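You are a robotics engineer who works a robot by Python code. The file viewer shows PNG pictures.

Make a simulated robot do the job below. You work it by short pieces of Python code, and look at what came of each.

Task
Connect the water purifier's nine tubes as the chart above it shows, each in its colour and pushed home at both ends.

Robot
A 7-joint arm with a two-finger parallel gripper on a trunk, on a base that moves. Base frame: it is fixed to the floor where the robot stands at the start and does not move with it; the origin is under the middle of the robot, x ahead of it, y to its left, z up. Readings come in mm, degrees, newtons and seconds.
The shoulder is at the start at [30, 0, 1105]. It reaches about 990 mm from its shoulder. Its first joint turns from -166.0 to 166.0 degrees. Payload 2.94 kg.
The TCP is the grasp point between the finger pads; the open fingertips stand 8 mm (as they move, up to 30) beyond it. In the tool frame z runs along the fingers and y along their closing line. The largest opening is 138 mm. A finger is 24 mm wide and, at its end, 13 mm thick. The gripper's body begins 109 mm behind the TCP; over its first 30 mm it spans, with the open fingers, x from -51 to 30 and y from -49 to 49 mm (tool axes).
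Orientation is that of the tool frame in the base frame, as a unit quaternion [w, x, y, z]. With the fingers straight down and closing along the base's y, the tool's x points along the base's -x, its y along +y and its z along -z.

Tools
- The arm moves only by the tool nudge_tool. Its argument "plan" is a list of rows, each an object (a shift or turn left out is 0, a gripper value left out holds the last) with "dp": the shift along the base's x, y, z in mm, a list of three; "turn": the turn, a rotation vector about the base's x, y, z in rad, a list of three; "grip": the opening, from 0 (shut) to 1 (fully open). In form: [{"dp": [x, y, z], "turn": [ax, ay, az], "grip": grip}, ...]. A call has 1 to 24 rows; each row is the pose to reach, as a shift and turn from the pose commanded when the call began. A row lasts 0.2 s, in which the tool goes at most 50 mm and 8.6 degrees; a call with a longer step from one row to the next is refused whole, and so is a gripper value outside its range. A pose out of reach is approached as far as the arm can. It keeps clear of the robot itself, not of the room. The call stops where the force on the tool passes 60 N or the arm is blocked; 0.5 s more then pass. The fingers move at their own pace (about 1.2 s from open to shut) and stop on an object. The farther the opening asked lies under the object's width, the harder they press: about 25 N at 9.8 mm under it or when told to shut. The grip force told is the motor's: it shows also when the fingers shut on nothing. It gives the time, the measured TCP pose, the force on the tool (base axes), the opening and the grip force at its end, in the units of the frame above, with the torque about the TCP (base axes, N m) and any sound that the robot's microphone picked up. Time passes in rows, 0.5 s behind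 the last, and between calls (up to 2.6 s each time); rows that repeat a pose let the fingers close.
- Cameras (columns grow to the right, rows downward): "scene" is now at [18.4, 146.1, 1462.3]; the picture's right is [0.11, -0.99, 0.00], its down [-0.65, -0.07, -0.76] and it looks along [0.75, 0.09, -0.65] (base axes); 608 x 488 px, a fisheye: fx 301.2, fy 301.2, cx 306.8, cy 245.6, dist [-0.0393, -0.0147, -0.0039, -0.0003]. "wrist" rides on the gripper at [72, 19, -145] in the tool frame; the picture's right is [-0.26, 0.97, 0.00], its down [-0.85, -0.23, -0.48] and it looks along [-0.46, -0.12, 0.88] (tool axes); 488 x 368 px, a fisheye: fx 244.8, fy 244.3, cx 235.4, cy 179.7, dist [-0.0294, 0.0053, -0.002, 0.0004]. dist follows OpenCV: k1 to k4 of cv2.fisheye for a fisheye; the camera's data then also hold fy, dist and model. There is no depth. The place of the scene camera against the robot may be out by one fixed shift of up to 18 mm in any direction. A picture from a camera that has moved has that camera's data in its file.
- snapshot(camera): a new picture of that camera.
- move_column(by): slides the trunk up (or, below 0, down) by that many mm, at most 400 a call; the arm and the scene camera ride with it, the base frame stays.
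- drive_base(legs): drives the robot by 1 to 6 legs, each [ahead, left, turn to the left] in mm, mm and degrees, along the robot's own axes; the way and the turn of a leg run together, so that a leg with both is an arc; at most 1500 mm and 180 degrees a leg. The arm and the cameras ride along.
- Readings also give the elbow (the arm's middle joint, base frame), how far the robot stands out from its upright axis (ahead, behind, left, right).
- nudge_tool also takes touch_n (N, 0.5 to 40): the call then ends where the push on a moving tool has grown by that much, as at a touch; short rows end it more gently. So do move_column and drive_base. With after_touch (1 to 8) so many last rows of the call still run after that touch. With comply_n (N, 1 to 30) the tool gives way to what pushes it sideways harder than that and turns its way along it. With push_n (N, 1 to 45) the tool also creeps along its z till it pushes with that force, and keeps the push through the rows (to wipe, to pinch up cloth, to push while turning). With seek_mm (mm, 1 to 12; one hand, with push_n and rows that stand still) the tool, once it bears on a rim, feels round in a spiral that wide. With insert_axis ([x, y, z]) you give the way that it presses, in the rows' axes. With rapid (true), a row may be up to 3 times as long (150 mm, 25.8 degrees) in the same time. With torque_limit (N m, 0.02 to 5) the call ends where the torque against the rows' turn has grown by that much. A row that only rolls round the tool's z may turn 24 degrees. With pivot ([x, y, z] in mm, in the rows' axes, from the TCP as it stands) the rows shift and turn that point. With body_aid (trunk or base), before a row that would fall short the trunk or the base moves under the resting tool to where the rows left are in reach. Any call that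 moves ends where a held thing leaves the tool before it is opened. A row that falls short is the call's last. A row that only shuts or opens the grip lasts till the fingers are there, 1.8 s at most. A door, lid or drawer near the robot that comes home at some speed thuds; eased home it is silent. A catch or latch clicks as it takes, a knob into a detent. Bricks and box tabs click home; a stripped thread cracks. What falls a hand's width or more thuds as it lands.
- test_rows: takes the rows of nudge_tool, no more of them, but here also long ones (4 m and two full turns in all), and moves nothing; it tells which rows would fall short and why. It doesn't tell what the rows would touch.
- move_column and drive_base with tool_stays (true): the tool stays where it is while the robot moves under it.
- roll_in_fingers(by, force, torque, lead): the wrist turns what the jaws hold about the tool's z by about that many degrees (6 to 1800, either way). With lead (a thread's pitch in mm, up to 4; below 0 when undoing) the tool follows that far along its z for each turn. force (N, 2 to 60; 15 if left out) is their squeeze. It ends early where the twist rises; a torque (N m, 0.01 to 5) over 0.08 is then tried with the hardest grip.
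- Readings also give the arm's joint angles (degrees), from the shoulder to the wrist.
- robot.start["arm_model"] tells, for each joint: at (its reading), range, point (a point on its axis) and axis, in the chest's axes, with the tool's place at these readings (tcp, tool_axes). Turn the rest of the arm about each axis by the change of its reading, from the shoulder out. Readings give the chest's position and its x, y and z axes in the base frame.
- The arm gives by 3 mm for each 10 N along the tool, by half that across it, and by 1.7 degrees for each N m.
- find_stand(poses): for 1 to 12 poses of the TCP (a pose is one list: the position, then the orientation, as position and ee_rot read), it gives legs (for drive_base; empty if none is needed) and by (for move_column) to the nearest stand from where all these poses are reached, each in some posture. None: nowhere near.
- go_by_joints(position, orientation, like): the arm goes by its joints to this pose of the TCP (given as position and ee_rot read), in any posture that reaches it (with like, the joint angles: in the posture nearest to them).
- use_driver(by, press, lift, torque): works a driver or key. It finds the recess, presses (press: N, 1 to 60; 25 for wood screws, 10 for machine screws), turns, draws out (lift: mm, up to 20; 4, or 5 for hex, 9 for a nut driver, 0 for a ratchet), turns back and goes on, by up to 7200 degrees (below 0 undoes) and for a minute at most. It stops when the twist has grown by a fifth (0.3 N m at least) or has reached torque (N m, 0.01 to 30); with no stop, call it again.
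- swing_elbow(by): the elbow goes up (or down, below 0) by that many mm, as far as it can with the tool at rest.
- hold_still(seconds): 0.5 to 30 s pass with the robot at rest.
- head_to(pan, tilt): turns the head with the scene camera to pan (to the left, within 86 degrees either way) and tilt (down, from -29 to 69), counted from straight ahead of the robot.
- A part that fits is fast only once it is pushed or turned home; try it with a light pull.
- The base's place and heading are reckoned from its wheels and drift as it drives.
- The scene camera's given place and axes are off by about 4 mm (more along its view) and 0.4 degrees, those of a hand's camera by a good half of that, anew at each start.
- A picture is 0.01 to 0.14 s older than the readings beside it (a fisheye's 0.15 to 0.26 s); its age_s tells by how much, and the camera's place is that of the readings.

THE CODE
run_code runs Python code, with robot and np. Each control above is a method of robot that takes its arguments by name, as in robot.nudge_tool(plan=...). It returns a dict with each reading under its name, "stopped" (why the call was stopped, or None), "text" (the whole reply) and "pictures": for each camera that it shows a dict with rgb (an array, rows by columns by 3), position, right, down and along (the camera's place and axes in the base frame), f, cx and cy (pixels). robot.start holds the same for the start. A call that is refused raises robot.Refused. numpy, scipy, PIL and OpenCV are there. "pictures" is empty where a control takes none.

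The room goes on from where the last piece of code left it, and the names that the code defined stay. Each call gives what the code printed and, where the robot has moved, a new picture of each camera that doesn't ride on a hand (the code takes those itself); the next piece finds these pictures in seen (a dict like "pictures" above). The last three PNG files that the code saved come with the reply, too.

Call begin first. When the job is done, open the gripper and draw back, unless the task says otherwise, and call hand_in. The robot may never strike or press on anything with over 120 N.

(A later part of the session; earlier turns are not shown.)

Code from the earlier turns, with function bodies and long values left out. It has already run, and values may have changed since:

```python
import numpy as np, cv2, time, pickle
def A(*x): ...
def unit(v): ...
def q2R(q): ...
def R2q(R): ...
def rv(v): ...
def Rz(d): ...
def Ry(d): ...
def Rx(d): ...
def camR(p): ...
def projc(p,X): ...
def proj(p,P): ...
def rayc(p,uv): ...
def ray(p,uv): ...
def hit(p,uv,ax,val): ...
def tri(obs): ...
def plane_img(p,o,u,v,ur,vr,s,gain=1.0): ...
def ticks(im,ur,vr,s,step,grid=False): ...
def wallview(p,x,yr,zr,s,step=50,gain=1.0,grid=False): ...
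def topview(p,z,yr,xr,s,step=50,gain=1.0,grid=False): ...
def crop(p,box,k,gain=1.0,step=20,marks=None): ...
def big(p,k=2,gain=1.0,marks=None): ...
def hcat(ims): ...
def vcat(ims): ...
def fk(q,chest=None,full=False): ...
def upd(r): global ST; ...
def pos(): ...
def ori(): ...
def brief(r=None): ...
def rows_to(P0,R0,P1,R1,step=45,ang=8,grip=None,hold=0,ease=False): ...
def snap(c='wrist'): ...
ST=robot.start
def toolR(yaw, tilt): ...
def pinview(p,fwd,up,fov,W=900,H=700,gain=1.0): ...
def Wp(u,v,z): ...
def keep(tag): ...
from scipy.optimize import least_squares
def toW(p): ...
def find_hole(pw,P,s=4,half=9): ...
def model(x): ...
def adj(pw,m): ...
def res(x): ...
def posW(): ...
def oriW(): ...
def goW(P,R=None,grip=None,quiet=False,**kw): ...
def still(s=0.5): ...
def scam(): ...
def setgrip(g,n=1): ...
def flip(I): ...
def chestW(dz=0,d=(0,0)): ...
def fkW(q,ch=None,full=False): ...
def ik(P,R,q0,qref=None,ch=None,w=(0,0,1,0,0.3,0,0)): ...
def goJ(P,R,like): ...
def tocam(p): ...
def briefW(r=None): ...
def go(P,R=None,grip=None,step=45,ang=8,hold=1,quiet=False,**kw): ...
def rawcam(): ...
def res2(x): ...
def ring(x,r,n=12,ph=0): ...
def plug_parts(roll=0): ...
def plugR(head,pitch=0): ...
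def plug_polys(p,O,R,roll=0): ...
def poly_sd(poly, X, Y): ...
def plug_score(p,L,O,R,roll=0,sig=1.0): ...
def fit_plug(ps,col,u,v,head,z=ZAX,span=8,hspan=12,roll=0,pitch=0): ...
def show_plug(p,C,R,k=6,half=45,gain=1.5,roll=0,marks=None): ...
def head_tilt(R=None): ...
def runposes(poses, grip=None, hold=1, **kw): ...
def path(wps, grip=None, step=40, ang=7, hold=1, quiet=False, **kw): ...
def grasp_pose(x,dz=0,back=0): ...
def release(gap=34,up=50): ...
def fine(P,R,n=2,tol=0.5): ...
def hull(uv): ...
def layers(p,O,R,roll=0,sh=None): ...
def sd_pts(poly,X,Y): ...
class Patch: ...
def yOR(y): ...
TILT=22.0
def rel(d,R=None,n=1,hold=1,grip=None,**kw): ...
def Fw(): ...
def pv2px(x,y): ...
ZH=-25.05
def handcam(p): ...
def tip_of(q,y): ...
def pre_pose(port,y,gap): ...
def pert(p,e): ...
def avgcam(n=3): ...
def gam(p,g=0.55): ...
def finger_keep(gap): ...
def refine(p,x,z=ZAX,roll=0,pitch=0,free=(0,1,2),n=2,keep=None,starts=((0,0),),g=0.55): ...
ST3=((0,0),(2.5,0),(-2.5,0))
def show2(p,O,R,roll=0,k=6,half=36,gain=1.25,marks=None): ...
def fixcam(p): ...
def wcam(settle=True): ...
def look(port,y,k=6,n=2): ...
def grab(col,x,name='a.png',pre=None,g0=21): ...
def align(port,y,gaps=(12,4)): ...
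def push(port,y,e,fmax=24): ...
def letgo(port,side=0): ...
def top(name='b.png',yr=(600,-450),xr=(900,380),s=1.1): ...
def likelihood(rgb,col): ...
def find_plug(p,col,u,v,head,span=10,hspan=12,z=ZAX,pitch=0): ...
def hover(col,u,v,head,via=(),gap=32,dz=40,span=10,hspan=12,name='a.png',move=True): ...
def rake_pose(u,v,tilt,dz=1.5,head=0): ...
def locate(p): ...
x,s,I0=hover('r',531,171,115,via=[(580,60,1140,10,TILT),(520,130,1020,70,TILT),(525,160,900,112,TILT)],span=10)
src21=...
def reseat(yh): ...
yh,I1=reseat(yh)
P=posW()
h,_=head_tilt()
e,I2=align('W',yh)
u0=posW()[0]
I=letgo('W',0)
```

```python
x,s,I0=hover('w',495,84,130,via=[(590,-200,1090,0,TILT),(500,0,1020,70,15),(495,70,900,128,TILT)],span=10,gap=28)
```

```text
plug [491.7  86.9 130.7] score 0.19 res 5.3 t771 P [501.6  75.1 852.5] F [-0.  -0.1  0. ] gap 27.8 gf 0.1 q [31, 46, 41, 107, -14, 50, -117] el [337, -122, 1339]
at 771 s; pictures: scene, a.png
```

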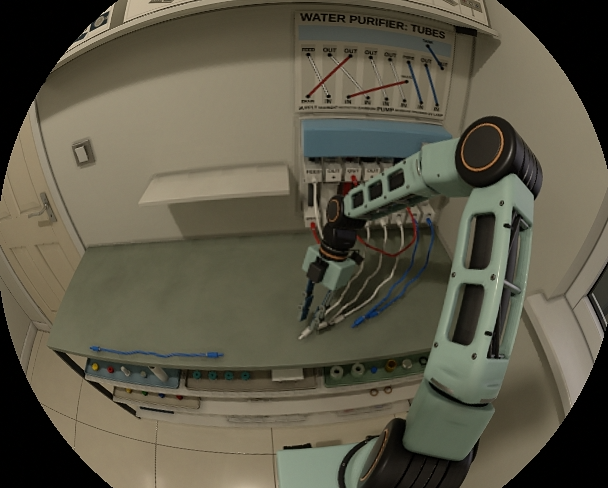

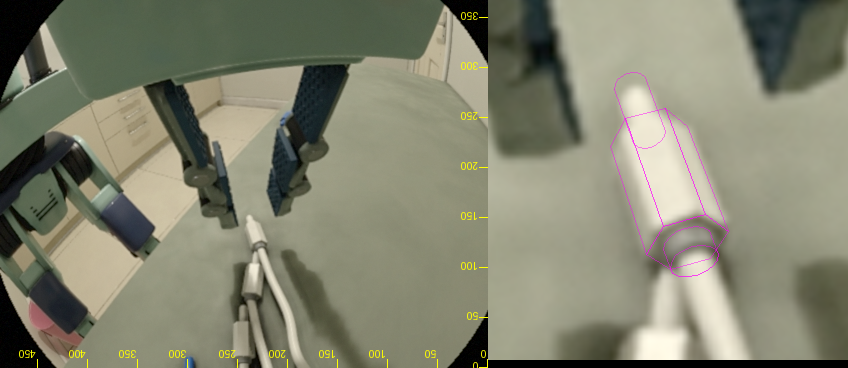

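```python
src22=r'''
def refine_multi(ps,y0,free=(0,1,2,3,4,5),n=3,rolls=(0,15,30,45)):
    ps=[gam(p) for p in ps]; free=list(free); best=None
    def run(y,pts):
        def f(d):
            w=y.copy(); w[free]+=d*A(1,1,2,1,2,5)[free]; return np.concatenate([pt.res(*yOR(w)) for pt in pts])
        s=least_squares(f,np.zeros(len(free)),jac=lambda d: np.stack([(f(d+0.1*e)-f(d-0.1*e))/0.2 for e in np.eye(len(d))],1),loss='soft_l1',f_scale=6,max_nfev=15)
        w=y.copy(); w[free]+=s.x*A(1,1,2,1,2,5)[free]; return s.cost,float(np.sqrt(np.mean(s.fun**2))),w
    y0=np.array(y0,float); pts=[Patch(p,*yOR(y0),band=4.5) for p in ps]; out=[]
    for r in rolls:
        y=y0.copy(); y[5]=r; out.append(run(y,pts))
    c,e,y=min(out,key=lambda t:t[0])
    for i in range(n-1): c,e,y=run(y,[Patch(p,*yOR(y)) for p in ps])
    return y,e
'''
open('lib22.py','w').write(src22); exec(src22)
pa=avgcam(2)
path([(500,110,860,90,10)],quiet=True); pb=avgcam(2)
path([(450,95,860,130,5)],quiet=True); pc=avgcam(2)
y,e=refine_multi([pa,pb,pc],np.r_[x,787,-4,0]); print(y,e)
hcat([show2(p,*yOR(y),k=6,half=42) for p in (pa,pb,pc)]).save('a.png')
```

```text
[492.97  85.34 129.88 786.64  -6.   -16.08] 5.816078234504713
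at 776 s; pictures: scene, a.png
```

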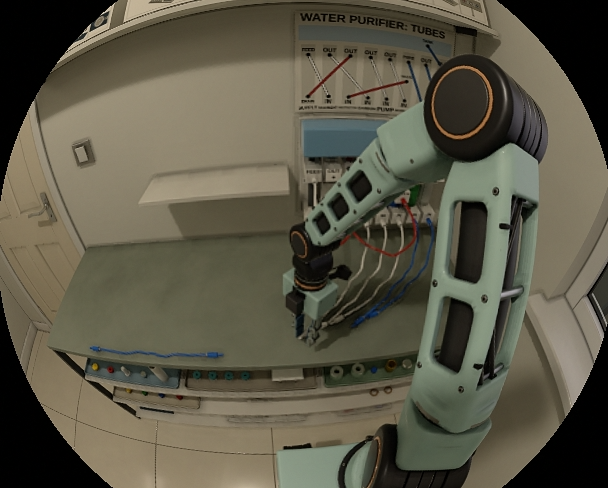

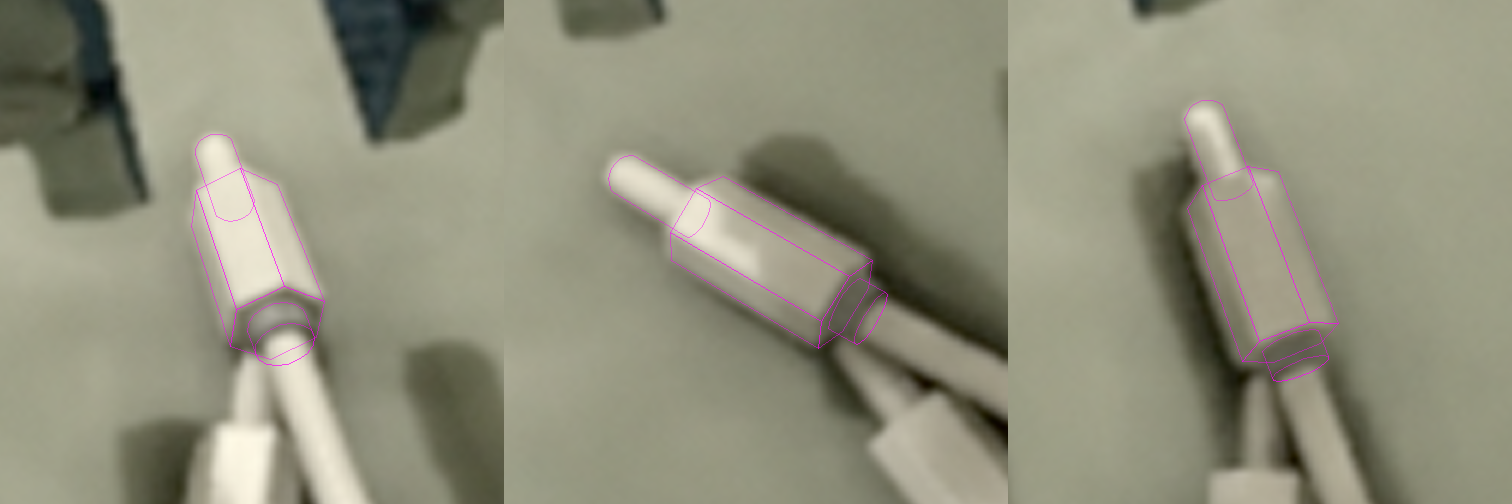

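```python
src23=r'''
def shift_plug(x,d,dh=0,gap=24):
    path([grasp_pose(x,30)],grip=gap/138,quiet=True,hold=0); path([grasp_pose(x,4)],step=8,quiet=True)
    rel((0,0,-7),n=7,hold=0,touch_n=2); setgrip(0); briefW()
    P=posW(); h,t=head_tilt()
    path([(P[0],P[1],P[2]+7,h,t),(P[0]+d[0],P[1]+d[1],P[2]+7,h+dh,t),(P[0]+d[0],P[1]+d[1],P[2]+1.5,h+dh,t)],step=8,ang=3)
    release(gap=30,up=40)
    return A(x[0]+d[0],x[1]+d[1],x[2]+dh)
'''
open('lib23.py','w').write(src23); exec(src23)
x2=shift_plug(y[:3],(26,16),-8)
x,s,I0=hover('w',*x2,span=8)
```

```text
t780 P [501.1  75.5 811.5] F [0.2 0.1 0.2] gap 15.0 gf 24.6 q [29, 50, 38, 107, -16, 46, -117] el [357, -125, 1317] 
t782 P [526.8  93.2 813.5] F [-0.2  0.   0.4] gap 15.0 gf 24.9 q [27, 51, 37, 104, -13, 44, -111] el [363, -118, 1314] 
plug [520.2 101.8 118.2] score 0.27 res 4.7 t785 P [526.7  92.1 850.8] F [-0.3  0.4  0.1] gap 31.6 gf 0.0 q [29, 47, 39, 104, -11, 49, -110] el [349, -116, 1331]
at 785 s; pictures: scene, a.png
```

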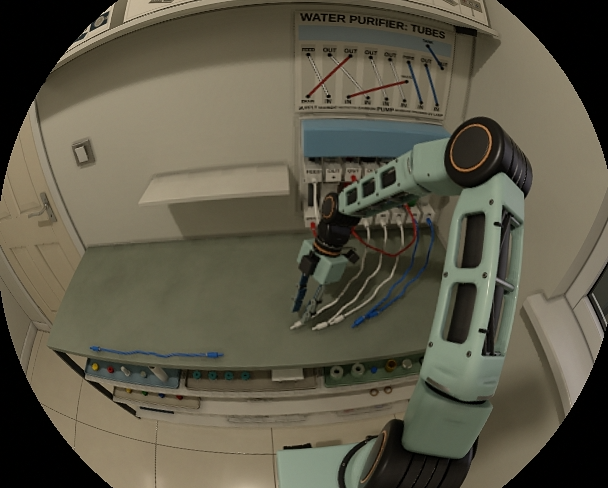

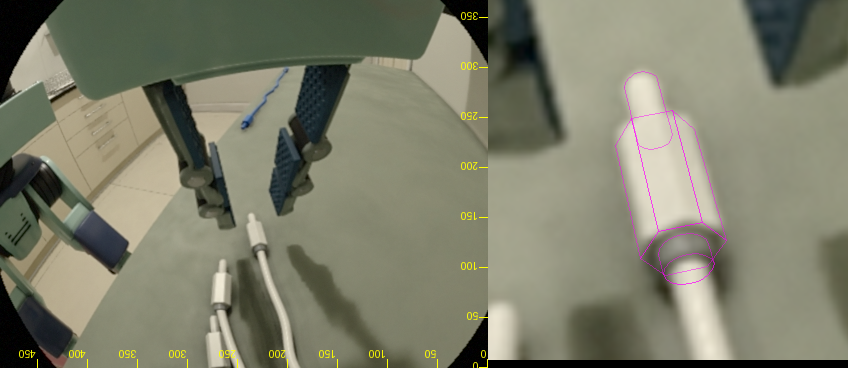

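```python
p=avgcam(2); y,e=refine_multi([p],np.r_[x,786,0,0],free=(0,1,2,5)); print(y,e)
yh,p0,p1,I1=grab('w',y[:3])
ym,e=refine_multi([handcam(p0)],np.r_[yh[:3],ZH,0,0],free=(0,1,2,4,5)); print('open',ym,e)
P=posW(); h,_=head_tilt()
path([(P[0]+2,P[1]-3,822,h,TILT),(P[0]+15,P[1]-20,860,h-3,TILT),(565,45,960,85,TILT),(590,10,1060,40,TILT),(640,-10,1090,0,TILT),pre_pose('T2',yh,40)],step=10,ang=3)
e,I2=align('T2',yh)
hcat([I1,I2,crop(scam(),(240,130,480,350),2,1.3)]).save('a.png')
```

```text
[520.14 101.85 118.38 786.     0.   -22.45] 3.1217969161854433
grab tries 1 open fit [12.3  0.4] F0 [ 0.1 -0.4  0.3] z 811.0 t791 P [526.7  88.8 811.6] F [0.  0.3 0. ] gap 13.4 gf 24.8 q [28, 51, 36, 105, -12, 43, -108] el [361, -123, 1316] 
  in hand [12.   0.4] 6.8
open [ 13.55   1.11   2.5  -25.05   3.91  41.36] 5.850327100300491
t803 P [ 709.5  -11.  1084.8] F [ 0.3  0.8 -0.2] gap 13.4 gf 25.5 q [15, 25, 18, 86, -10, 49, 6] el [268, -35, 1424] 
T2 holes 6 corr [ 0.4 -0.   0.3] tip-port [-38.9   1.7   0.2] dir [-0. -0.] refit [-1.   0.2] 8.5 gap 13.4 F [ 0.  -0.3 -0.1]
T2 holes 6 corr [ 0.4 -0.   0.4] tip-port [-12.4  -0.9   0.9] dir [-0.5  0.3] refit [-1.5 -0.1] 8.7 gap 13.4 F [ 0.2  0.2 -0. ]
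T2 holes 6 corr [ 0.2 -0.3  0.1] tip-port [-3.8  0.4 -0.3] dir [-0.5  0.3] refit [-1.2 -0.1] 8.7 gap 13.4 F [-0.4 -0.1 -0.3]
at 807 s; pictures: scene, a.png
```

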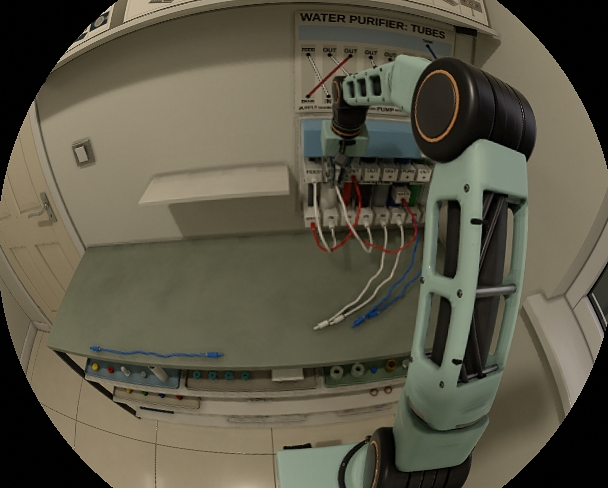

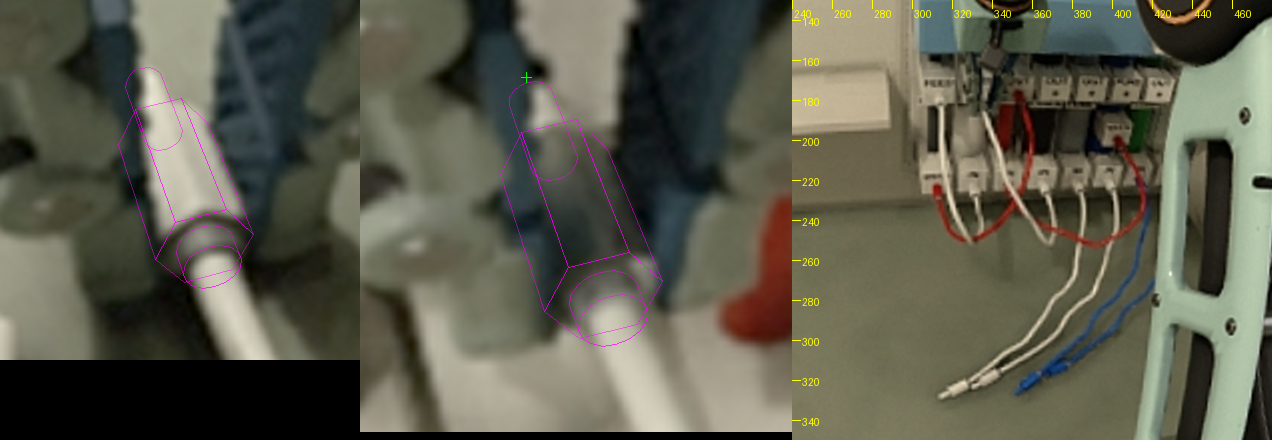

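```python
yy,er=refine(handcam(p1),(11.3,0.6,0),z=ZH+0.9,roll=30,free=(0,1),keep=finger_keep(p1['gap']),starts=ST3); print(yy,er)
yh=yy.copy(); yh[1]=0.6
e,I2=align('T2',yh,gaps=(4,)); I2.save('a.png')
push('T2',yh,e); I=letgo('T2',0)
x,s,I0=hover('w',511,42,105,via=[(580,0,1140,10,TILT),(500,20,1020,70,15),(512,30,900,105,TILT)],span=10,gap=28)
hcat([I2,I.crop((0,0,360,368)),I0]).save('a.png')
```

```text
[ 11.12   0.45   0.   -24.15   0.    30.  ] 5.982457357784672
T2 holes 6 corr [ 0.2 -0.3  0.1] tip-port [-4.7  0.4  0.6] dir [-0.5  0.3] refit [-1.1  0.4] 8.9 gap 13.4 F [ 0.   0.  -0.4]
T2 holes 6 corr [ 0.4  0.7 -0.2] tip-port [-3.6  0.2  0.2] dir [-0.5  0.3] refit [-1.5  0.5] 9.0 gap 13.4 F [-0.  -0.3 -0.6]
depth:force -0.2:3 2.0:5 3.2:4 4.5:3 4.8:4 5.9:8 9.2:10 8.6:12 12.1:11* 13.2:12 13.3:15 13.3:19 side [0.  2.4]
pull [ 4.6 -0.1 -0.2] gave 0.3 gap 13.4
hex front to face 0.8
plug [513.7  39.8 116.1] score 0.28 res 5.3 t832 P [513.   30.1 851.6] F [-0.2 -0.3 -0.1] gap 27.6 gf 0.0 q [30, 39, 27, 112, 5, 41, -117] el [313, -112, 1369]
at 833 s; pictures: scene, a.png
```

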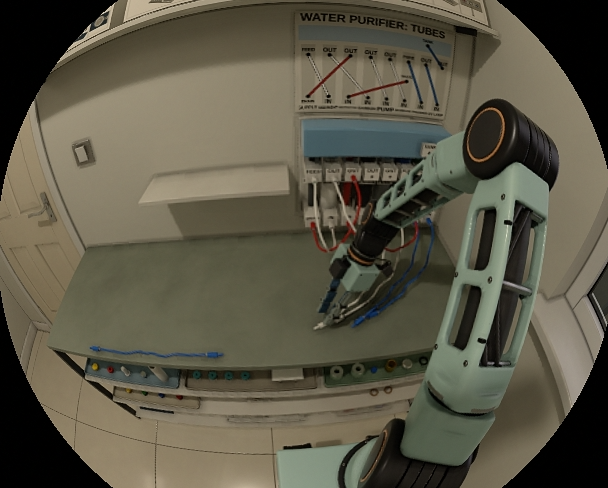

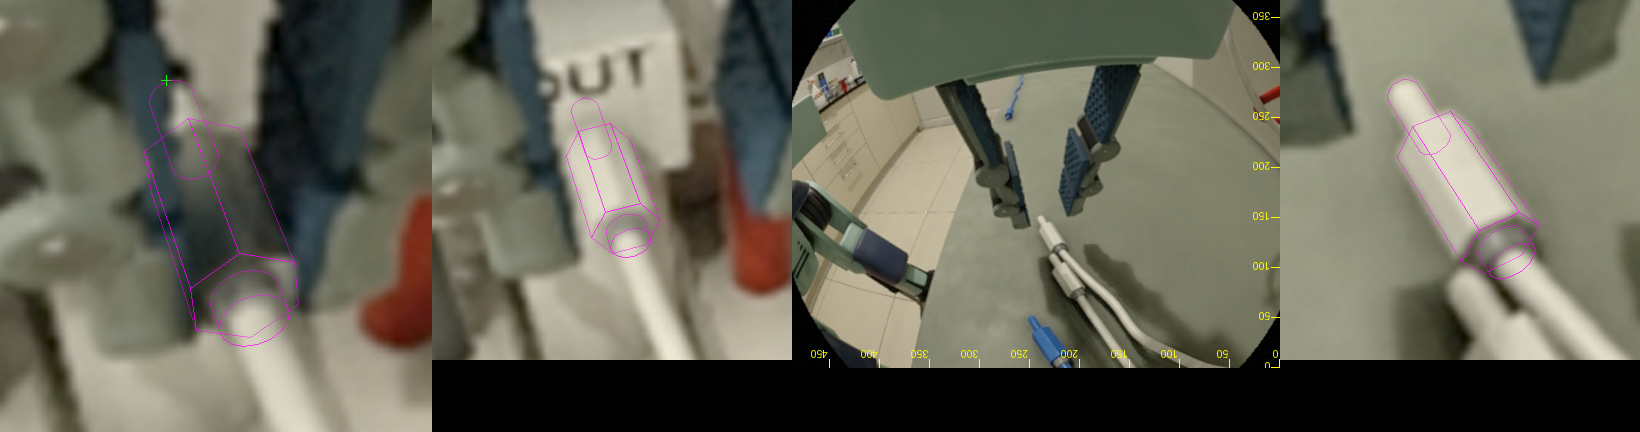

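```python
xs=x+np.r_[(Rz(x[2])@A(4,0,0))[:2],0]
x2=shift_plug(xs,(28,10),-5)
x2-=np.r_[(Rz(x2[2])@A(4,0,0))[:2],0]
x,s,I0=hover('w',*x2,span=8)
p=avgcam(2); y,e=refine_multi([p],np.r_[x,786,0,0],free=(0,1,2,5)); print(y,e)
hcat([I0,show2(p,*yOR(y),k=5)]).save('a.png')
```

```text
t837 P [517.4  32.1 812.3] F [-0.2 -0.1  0. ] gap 15.4 gf 25.2 q [28, 46, 27, 107, -1, 43, -122] el [344, -119, 1336] 
t839 P [546.3  42.9 816.4] F [-2.1 -0.3 10.4] gap 13.4 gf 24.6 q [26, 47, 26, 103, 1, 43, -118] el [352, -112, 1327] 
plug [539.1  50.  107.6] score 0.3 res 3.7 t842 P [545.6  37.8 850.8] F [ 0.1 -0.3  0.1] gap 31.8 gf 0.1 q [27, 44, 28, 103, 1, 48, -117] el [336, -109, 1347] 
[539.07  49.89 107.74 786.     0.     0.83] 3.829916844912871
at 842 s; pictures: scene, a.png
```

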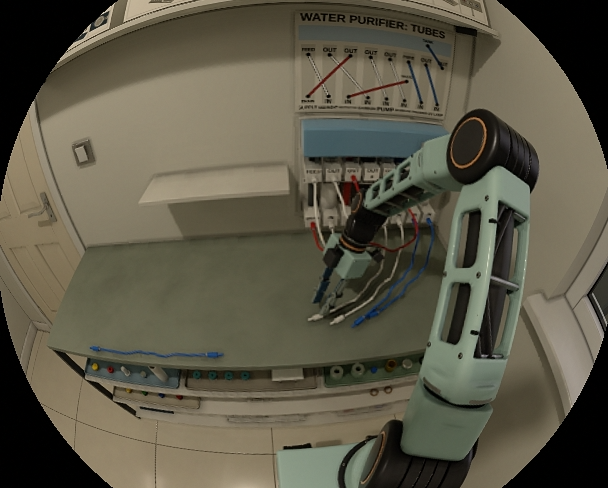

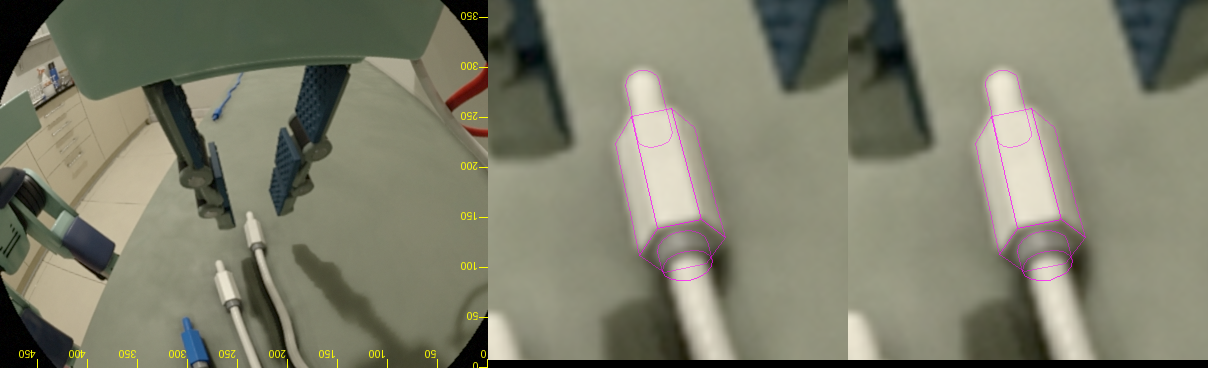

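```python
src24=r'''
def testlift(yh):
    g0=ST['finger_gap']; P=posW(); h,t=head_tilt(); d=Rz(h)[:,0]
    path([(P[0]-2*d[0],P[1]-2*d[1],P[2]+10,h,TILT)],step=4,quiet=True)
    path([(P[0]-12*d[0],P[1]-12*d[1],P[2]+16,h-6,TILT),(P[0]-8*d[0],P[1]-8*d[1],P[2]+16,h+3,TILT),(P[0]-18*d[0],P[1]-18*d[1],P[2]+25,h-3,TILT)],step=8,ang=3,quiet=True)
    p=avgcam(2); y,e=refine(handcam(p),yh[:3],z=yh[3],roll=yh[5],free=(0,1),keep=finger_keep(p['gap']),starts=ST3)
    print('  lifted: gap',g0,'->',ST['finger_gap'],'refit',(y-yh)[:2].round(1),round(e,1))
    I=show2(handcam(p),*yOR(yh),k=5)
    if abs(ST['finger_gap']-g0)>0.35 or abs(y[0]-yh[0])>2.2: I.save('a.png'); raise RuntimeError('moved in hand')
    return I
def grab2(col,x,pre=None):
    yh,p0,p1,I=grab(col,x,pre=pre)
    if ST['finger_gap']<14:
        yh,er=refine(handcam(p1),(yh[0]-0.8,0.6,0),z=ZH+0.9,roll=30,free=(0,1),keep=finger_keep(p1['gap']),starts=ST3); yh[1]=0.6; print('  on flats',yh)
    return yh,hcat([I,testlift(yh)])
'''
open('lib24.py','w').write(src24); exec(src24)
yh,I1=grab2('w',y[:3])
path([(575,-20,950,85,TILT),(590,-90,1060,40,TILT),(640,-120,1090,0,TILT),pre_pose('T4',yh,40)],step=10,ang=3)
e,I2=align('T4',yh)
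hcat([I1,I2,crop(scam(),(240,130,480,350),2,1.3)]).save('a.png')
```

```text
grab tries 1 open fit [11.3  0.1] F0 [ 0.  -0.3  0.7] z 810.8 t848 P [542.5  38.7 811. ] F [-0.4 -0.1  0.1] gap 15.5 gf 25.0 q [27, 48, 26, 104, 2, 41, -116] el [351, -118, 1326] 
  in hand [11.3  0.6] 6.3
  lifted: gap 15.5 -> 15.5 refit [0.1 0.1] 7.0
t863 P [ 708.6 -119.7 1084.7] F [-0.5 -0.7 -0.4] gap 15.5 gf 24.8 q [18, 26, 7, 83, 2, 50, -13] el [268, -54, 1417] 
T4 holes 4 corr [ 0.4  0.3 -0. ] tip-port [-39.7   0.7  -1. ] dir [-0.1  0. ] refit [-0.3  0.1] 7.4 gap 15.5 F [-0.2  0.1 -0. ]
T4 holes 4 corr [1.1 0.7 0.2] tip-port [-12.4  -0.3  -1.3] dir [-0.6 -0.1] refit [-0.   0.2] 7.9 gap 15.5 F [-0.5  0.4  0. ]
T4 holes 4 corr [ 0.5 -0.3  0.4] tip-port [-3.6 -0.   0.8] dir [-0.7 -0.1] refit [-0.7  0.1] 7.6 gap 15.5 F [ 0.   0.2 -0.3]
T4 holes 4 corr [ 0.4 -0.   0.1] tip-port [-3.6 -0.  -0.3] dir [-0.7 -0.1] refit [-0.5  0.2] 7.1 gap 15.5 F [-0.1 -0.   0.1]
at 868 s; pictures: scene, a.png
```

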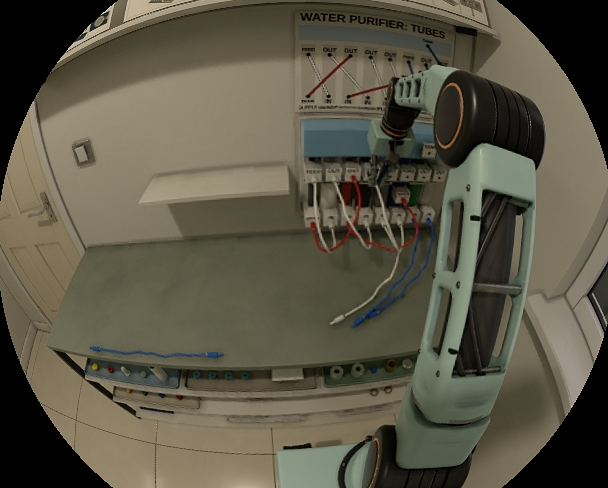

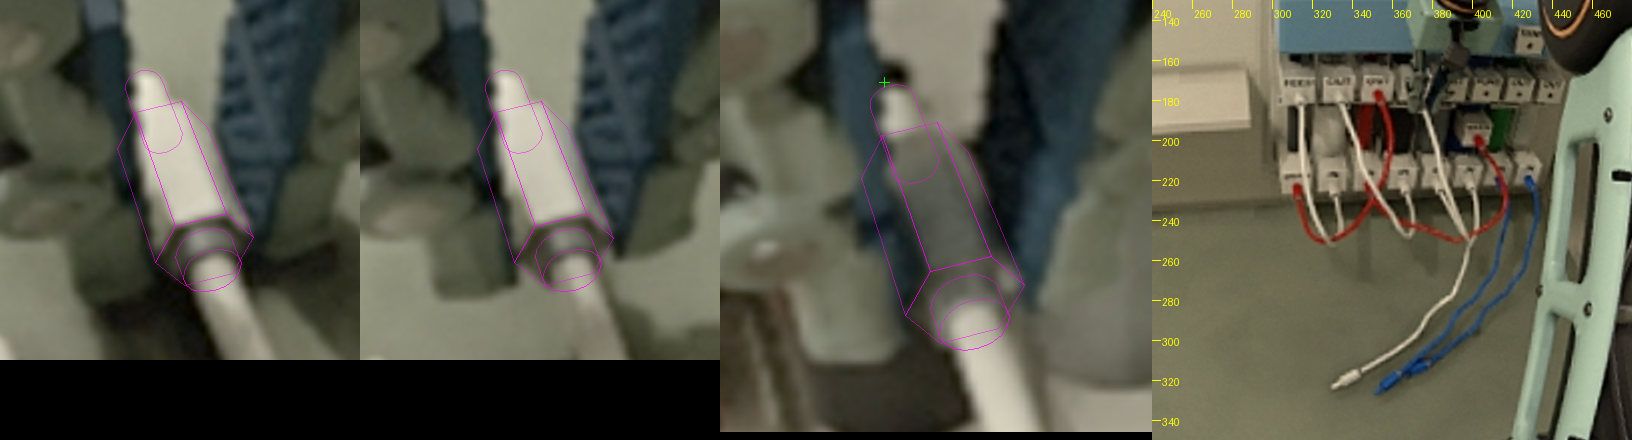

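```python
push('T4',yh,e); I=letgo('T4',0)
x,s,I0=hover('w',529,-6,115,via=[(580,-100,1140,10,TILT),(500,-20,1020,70,15),(528,-15,900,113,TILT)],span=10,gap=30)
p=avgcam(2); y,e=refine_multi([p],np.r_[x,786,0,0],free=(0,1,2,5)); print(y,e)
hcat([I,I0.crop((0,0,488,368)),show2(p,*yOR(y),k=5)]).save('a.png')
```

```text
depth:force -1.3:3 -1.4:7 4.0:4 4.7:3 6.5:5 6.0:8 7.5:9 9.8:12 12.0:10* 13.8:12 14.0:15 14.1:19 side [1.1 1.2]
pull [ 4.6 -0.6 -0.3] gave 0.7 gap 15.5
hex front to face 0.5
plug [524.9  -3.4 116.6] score 0.26 res 3.5 t893 P [535.  -16.1 851. ] F [ 0.2 -0.3  0. ] gap 30.0 gf 0.0 q [28, 42, 20, 102, 6, 51, -131] el [329, -110, 1354] 
[524.87  -3.45 116.65 786.     0.    60.1 ] 3.552081315037051
at 893 s; pictures: scene, a.png
```

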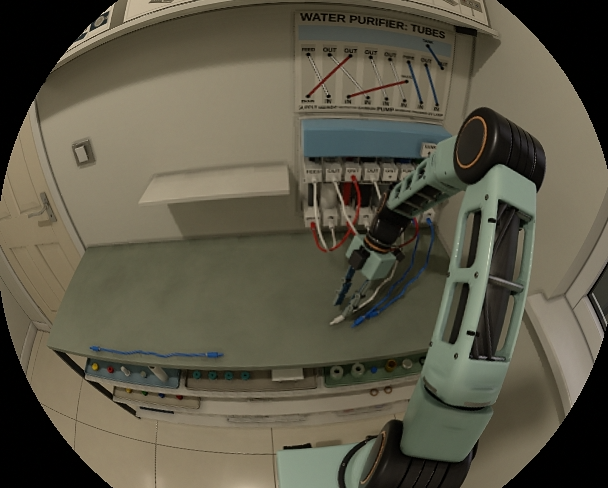

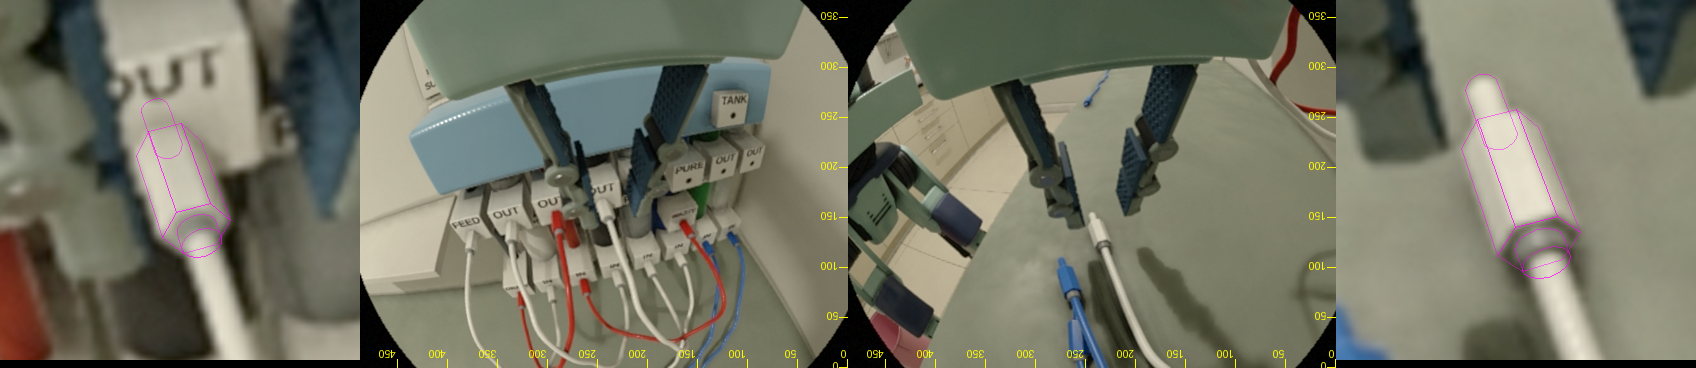

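```python
yh,I1=grab2('w',y[:3])
path([(565,-70,950,85,TILT),(585,-140,1060,40,TILT),(640,-174,1090,0,TILT),pre_pose('T5',yh,40)],step=10,ang=3)
e,I2=align('T5',yh)
hcat([I1,I2,crop(scam(),(240,130,480,350),2,1.3)]).save('a.png')
```

```text
grab tries 1 open fit [12.6  0.3] F0 [-0.1  0.5 -0.1] z 811.7 t899 P [531.3 -16.6 811.5] F [ 0.4  0.  -0.1] gap 15.5 gf 25.7 q [27, 46, 19, 102, 4, 47, -132] el [346, -117, 1332] 
  in hand [12.7  0.6] 5.0
  lifted: gap 15.5 -> 15.5 refit [ 0.1 -0. ] 6.8
t913 P [ 709.2 -174.4 1086.9] F [-0.2 -1.  -0.4] gap 15.5 gf 24.7 q [18, 28, -1, 79, 10, 52, -24] el [278, -61, 1410] 
T5 holes 2 corr [-0.3  0.2 -0.1] tip-port [-38.8   0.7   0.6] dir [0.1 0. ] refit [-0.1  0.4] 8.6 gap 15.5 F [ 0.1  0.1 -0.4]
T5 holes 3 corr [-0.   0.   0.3] tip-port [-12.5  -0.    0.4] dir [-0.4  0.1] refit [0.4 0.2] 8.4 gap 15.5 F [ 0.1 -0.1 -0.1]
T5 holes 3 corr [0.5 0.8 0. ] tip-port [-3.4  0.1 -0. ] dir [-0.5  0.1] refit [-1.4  0.3] 8.6 gap 15.5 F [ 0.2 -0.1 -0.2]
at 916 s; pictures: scene, a.png
```

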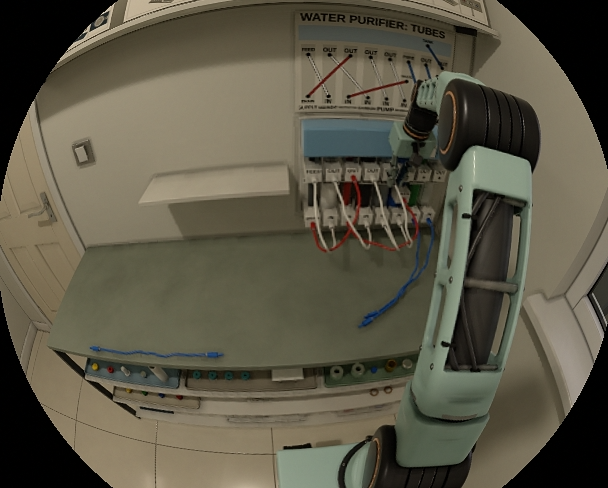

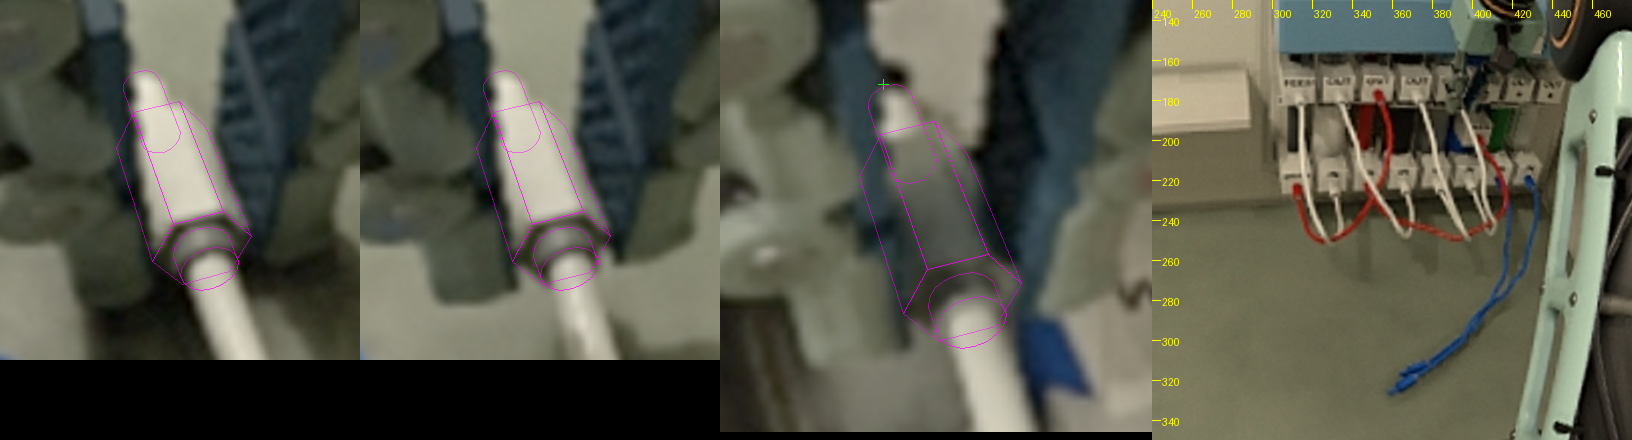

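```python
push('T5',yh,e); I=letgo('T5',0)
path([(580,-150,1140,10,TILT),(500,-60,1020,70,15),(490,-50,880,120,12)],grip=30/138)
pa=avgcam(2)
hcat([I.crop((0,0,360,368)),flip(big(gam(pa,0.7),1,1.2)),topview(gam(pa,0.7),786,(0,-250),(680,460),3,20,1.2,True)]).save('a.png')
```

```text
depth:force 0.3:1 0.6:4 3.7:3 4.6:3 7.7:4 7.1:7 10.1:9 8.8:11 13.2:11 14.6:10* 14.7:13 14.9:17 side [0.2 0.1]
pull [ 6.4 -1.1 -0.1] gave 1.0 gap 15.5
hex front to face -0.1
t941 P [490.  -50.5 879.9] F [0.8 0.1 0.9] gap 30.0 gf 0.1 q [25, 29, 14, 115, 3, 45, -134] el [280, -78, 1406]
at 941 s; pictures: scene, a.png
```

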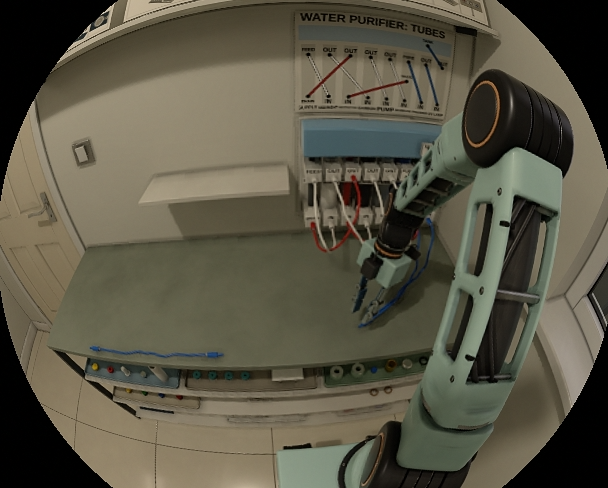

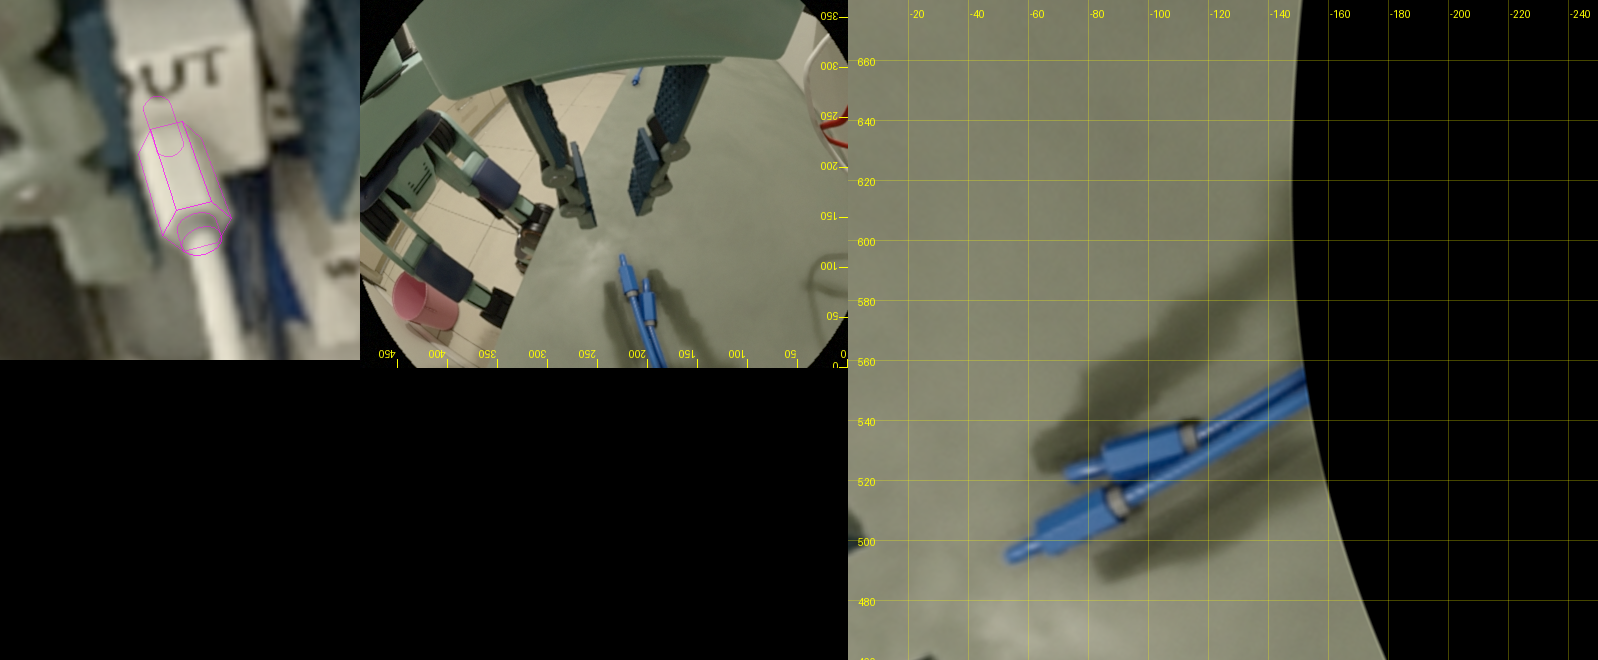

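```python
y,e,s=find_plug(pa,'b',507,-76,121,span=5,hspan=0); print(y,e,s)
x,s,I0=hover('b',*y[:3],span=4,hspan=0,gap=24)
xs=x+np.r_[(Rz(x[2])@A(13,0,0))[:2],0]
path([grasp_pose(xs,20)],grip=21/138,quiet=True,hold=0); path([grasp_pose(xs,4)],step=8,quiet=True)
rel((0,0,-7),n=7,hold=0,touch_n=2); briefW(); setgrip(0); briefW()
P=posW(); h,t=head_tilt()
path([(P[0]+3,P[1]-4,P[2]+15,h,t),(P[0]+15,P[1]+5,P[2]+35,h,t),(555,-8,P[2]+30,108,t)],step=8,ang=3)
p=avgcam(2)
hcat([I0,flip(big(gam(p,0.7),1,1.2)),crop(scam(),(300,190,460,350),3,1.3)]).save('a.png')
```

```text
[505.91 -77.09 116.45 786.     0.     0.  ] 5.094958239572307 0.27686750888824463
plug [505.3 -76.1 116.6] score 0.24 res 5.3 t943 P [510.2 -87.9 852.3] F [ 0.3 -0.3 -0.1] gap 24.1 gf 0.1 q [31, 41, 14, 102, 8, 54, -142] el [319, -129, 1354] 
t946 P [506.1 -76.3 811.9] F [ 0.4  0.  -0.4] gap 21.0 gf 0.0 q [31, 45, 14, 104, 8, 48, -142] el [332, -135, 1338] ["stopped in row 7: the force on the tool changed by as much as was asked; the commanded pose now lies on the row's line, as far along as the tool got"]
t947 P [506.1 -76.3 811.8] F [ 0.1  0.  -0. ] gap 13.0 gf 25.0 q [31, 45, 14, 104, 8, 48, -142] el [332, -135, 1338] 
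t950 P [554.6  -7.7 840.7] F [-0.1  0.7  0. ] gap 13.0 gf 25.2 q [24, 43, 15, 100, 12, 49, -128] el [339, -98, 1348]
at 951 s; pictures: scene, a.png
```

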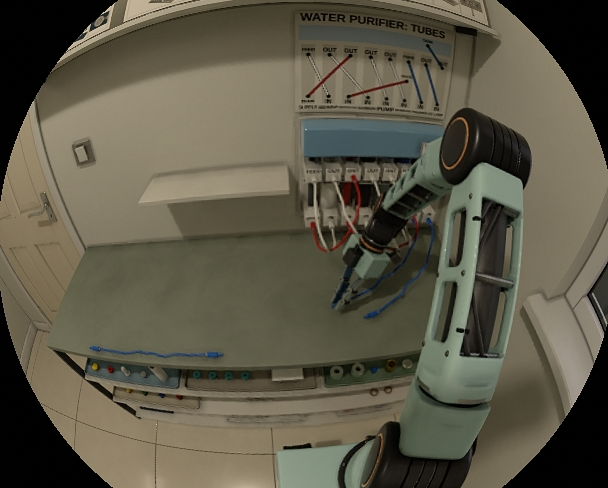

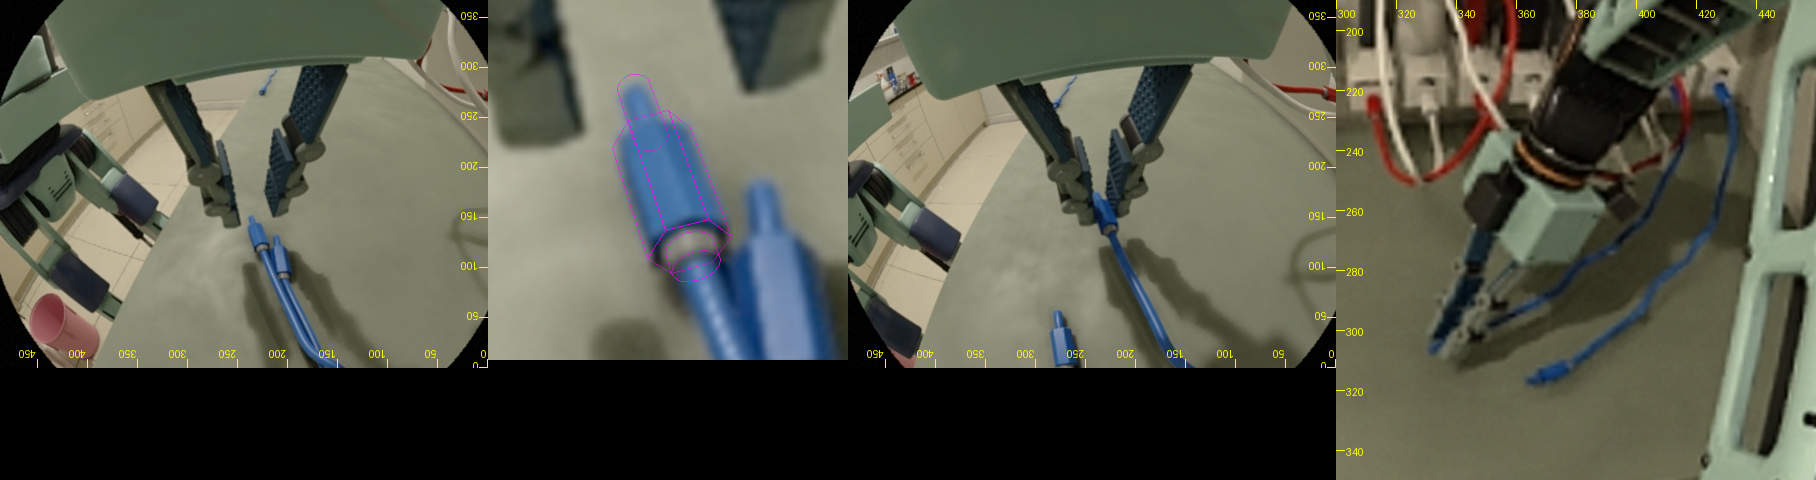

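```python
path([(550,-30,820,110,TILT)],step=8,quiet=True)
rel((0,0,-10),n=10,hold=0,touch_n=2); briefW()
release(gap=30,up=40)
x,s,I0=hover('b',550,-31,110,span=8,gap=30)
p=avgcam(2); y,e=refine_multi([p],np.r_[x,786,0,0],free=(0,1,2,5)); print(y,e)
hcat([I0,show2(p,*yOR(y),k=5)]).save('a.png')
```

```text
t955 P [549.6 -28.9 811.3] F [ 0.7 -0.2  0.4] gap 13.0 gf 24.7 q [26, 47, 15, 100, 10, 47, -132] el [350, -117, 1329] ["stopped in row 10: the force on the tool changed by as much as was asked; the commanded pose now lies on the row's line, as far along as the tool got"]
plug [551.2 -37.7 109.8] score 0.25 res 5.0 t958 P [554.2 -42.8 850.8] F [ 0.   0.4 -0. ] gap 30.0 gf 0.1 q [27, 44, 15, 98, 9, 53, -131] el [335, -115, 1346] 
[551.13 -37.8  109.72 786.     0.   -21.92] 4.4292148219408
at 958 s; pictures: scene, a.png
```

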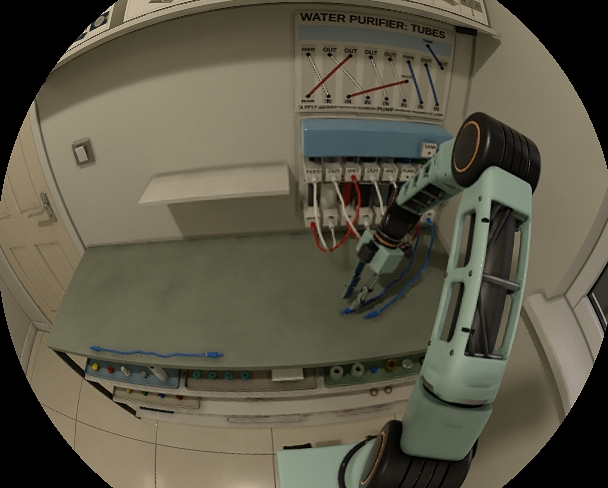

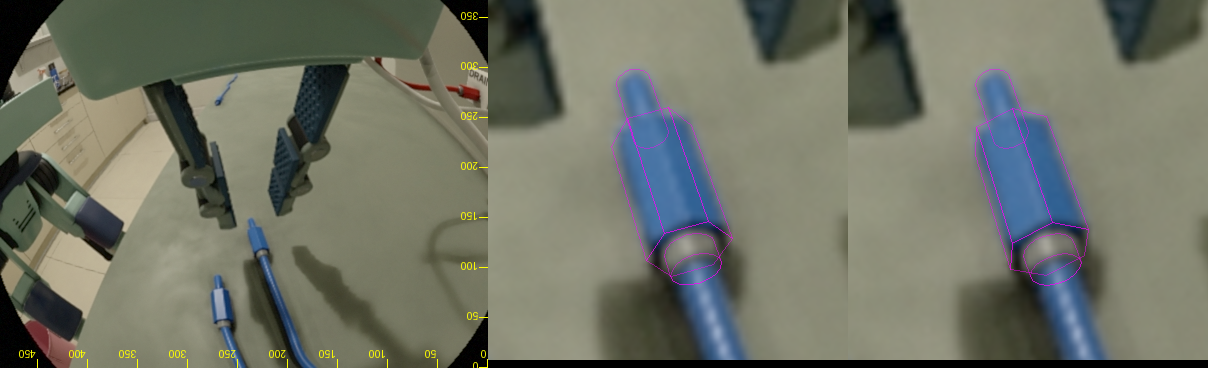

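```python
yh,I1=grab2('b',y[:3])
path([(570,-115,950,85,TILT),(585,-190,1060,40,TILT),(640,-228,1090,0,TILT),pre_pose('T6',yh,40)],step=10,ang=3)
e,I2=align('T6',yh)
hcat([I1,I2,crop(scam(),(240,130,480,350),2,1.3)]).save('a.png')
```

```text
grab tries 1 open fit [12.3  0.1] F0 [ 0.1 -0.3  0.4] z 810.8 t964 P [554.5 -48.2 811.7] F [-0.1  0.1 -0. ] gap 13.1 gf 24.9 q [27, 48, 15, 97, 9, 49, -132] el [349, -124, 1323] 
  in hand [12.4  0.2] 7.7
  on flats [ 11.55   0.6    0.   -24.15   0.    30.  ]
  lifted: gap 13.1 -> 13.1 refit [ 0.2 -0.3] 8.2
t979 P [ 707.6 -229.6 1084. ] F [ 0.4  1.8 -0.6] gap 13.1 gf 24.6 q [20, 32, -6, 73, 15, 56, -31] el [295, -79, 1396] 
few holes 1
T6 holes 1 corr [ 0.5  0.5 -0.1] tip-port [-39.3  -0.5  -1. ] dir [ 0.2 -0. ] refit [-2.7 -0.2] 8.5 gap 13.1 F [-0.1  0.3 -0.4]
Traceback (most recent call last):
  File "code94", line 4, in <module>
    e,I2=align('T6',yh)
         ~~~~~^^^^^^^^^
RuntimeError: plug moved in hand?
at 980 s; pictures: scene, a.png
```

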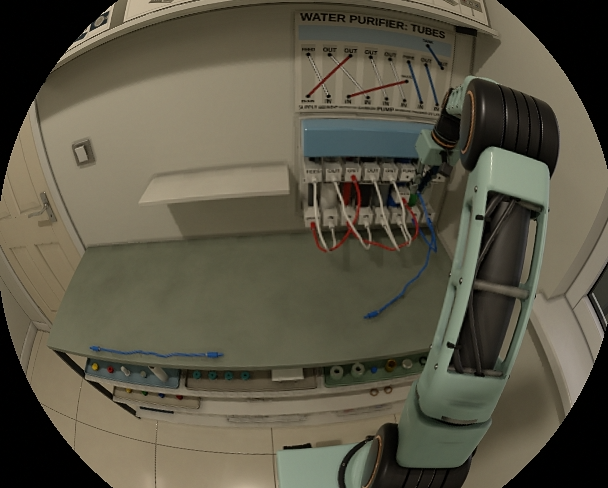

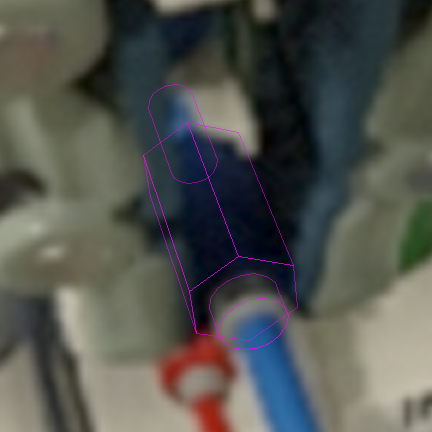

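```python
rel(A(27,0.5,1.0),n=3,hold=2)
p,q,e,y2,I=look('T6',yh,k=8,n=4)
hcat([I1,I,flip(big(gam(p,0.7),1,1.2))]).save('a.png')
```

```text
few holes 1
T6 holes 1 corr [ 0.5  0.5 -0.1] tip-port [-12.3   0.6   0.1] dir [ 0.2 -0.1] refit [-0.1 -0.1] 9.4 gap 13.1 F [0.1 0.1 0.3]
at 981 s; pictures: scene, a.png
```

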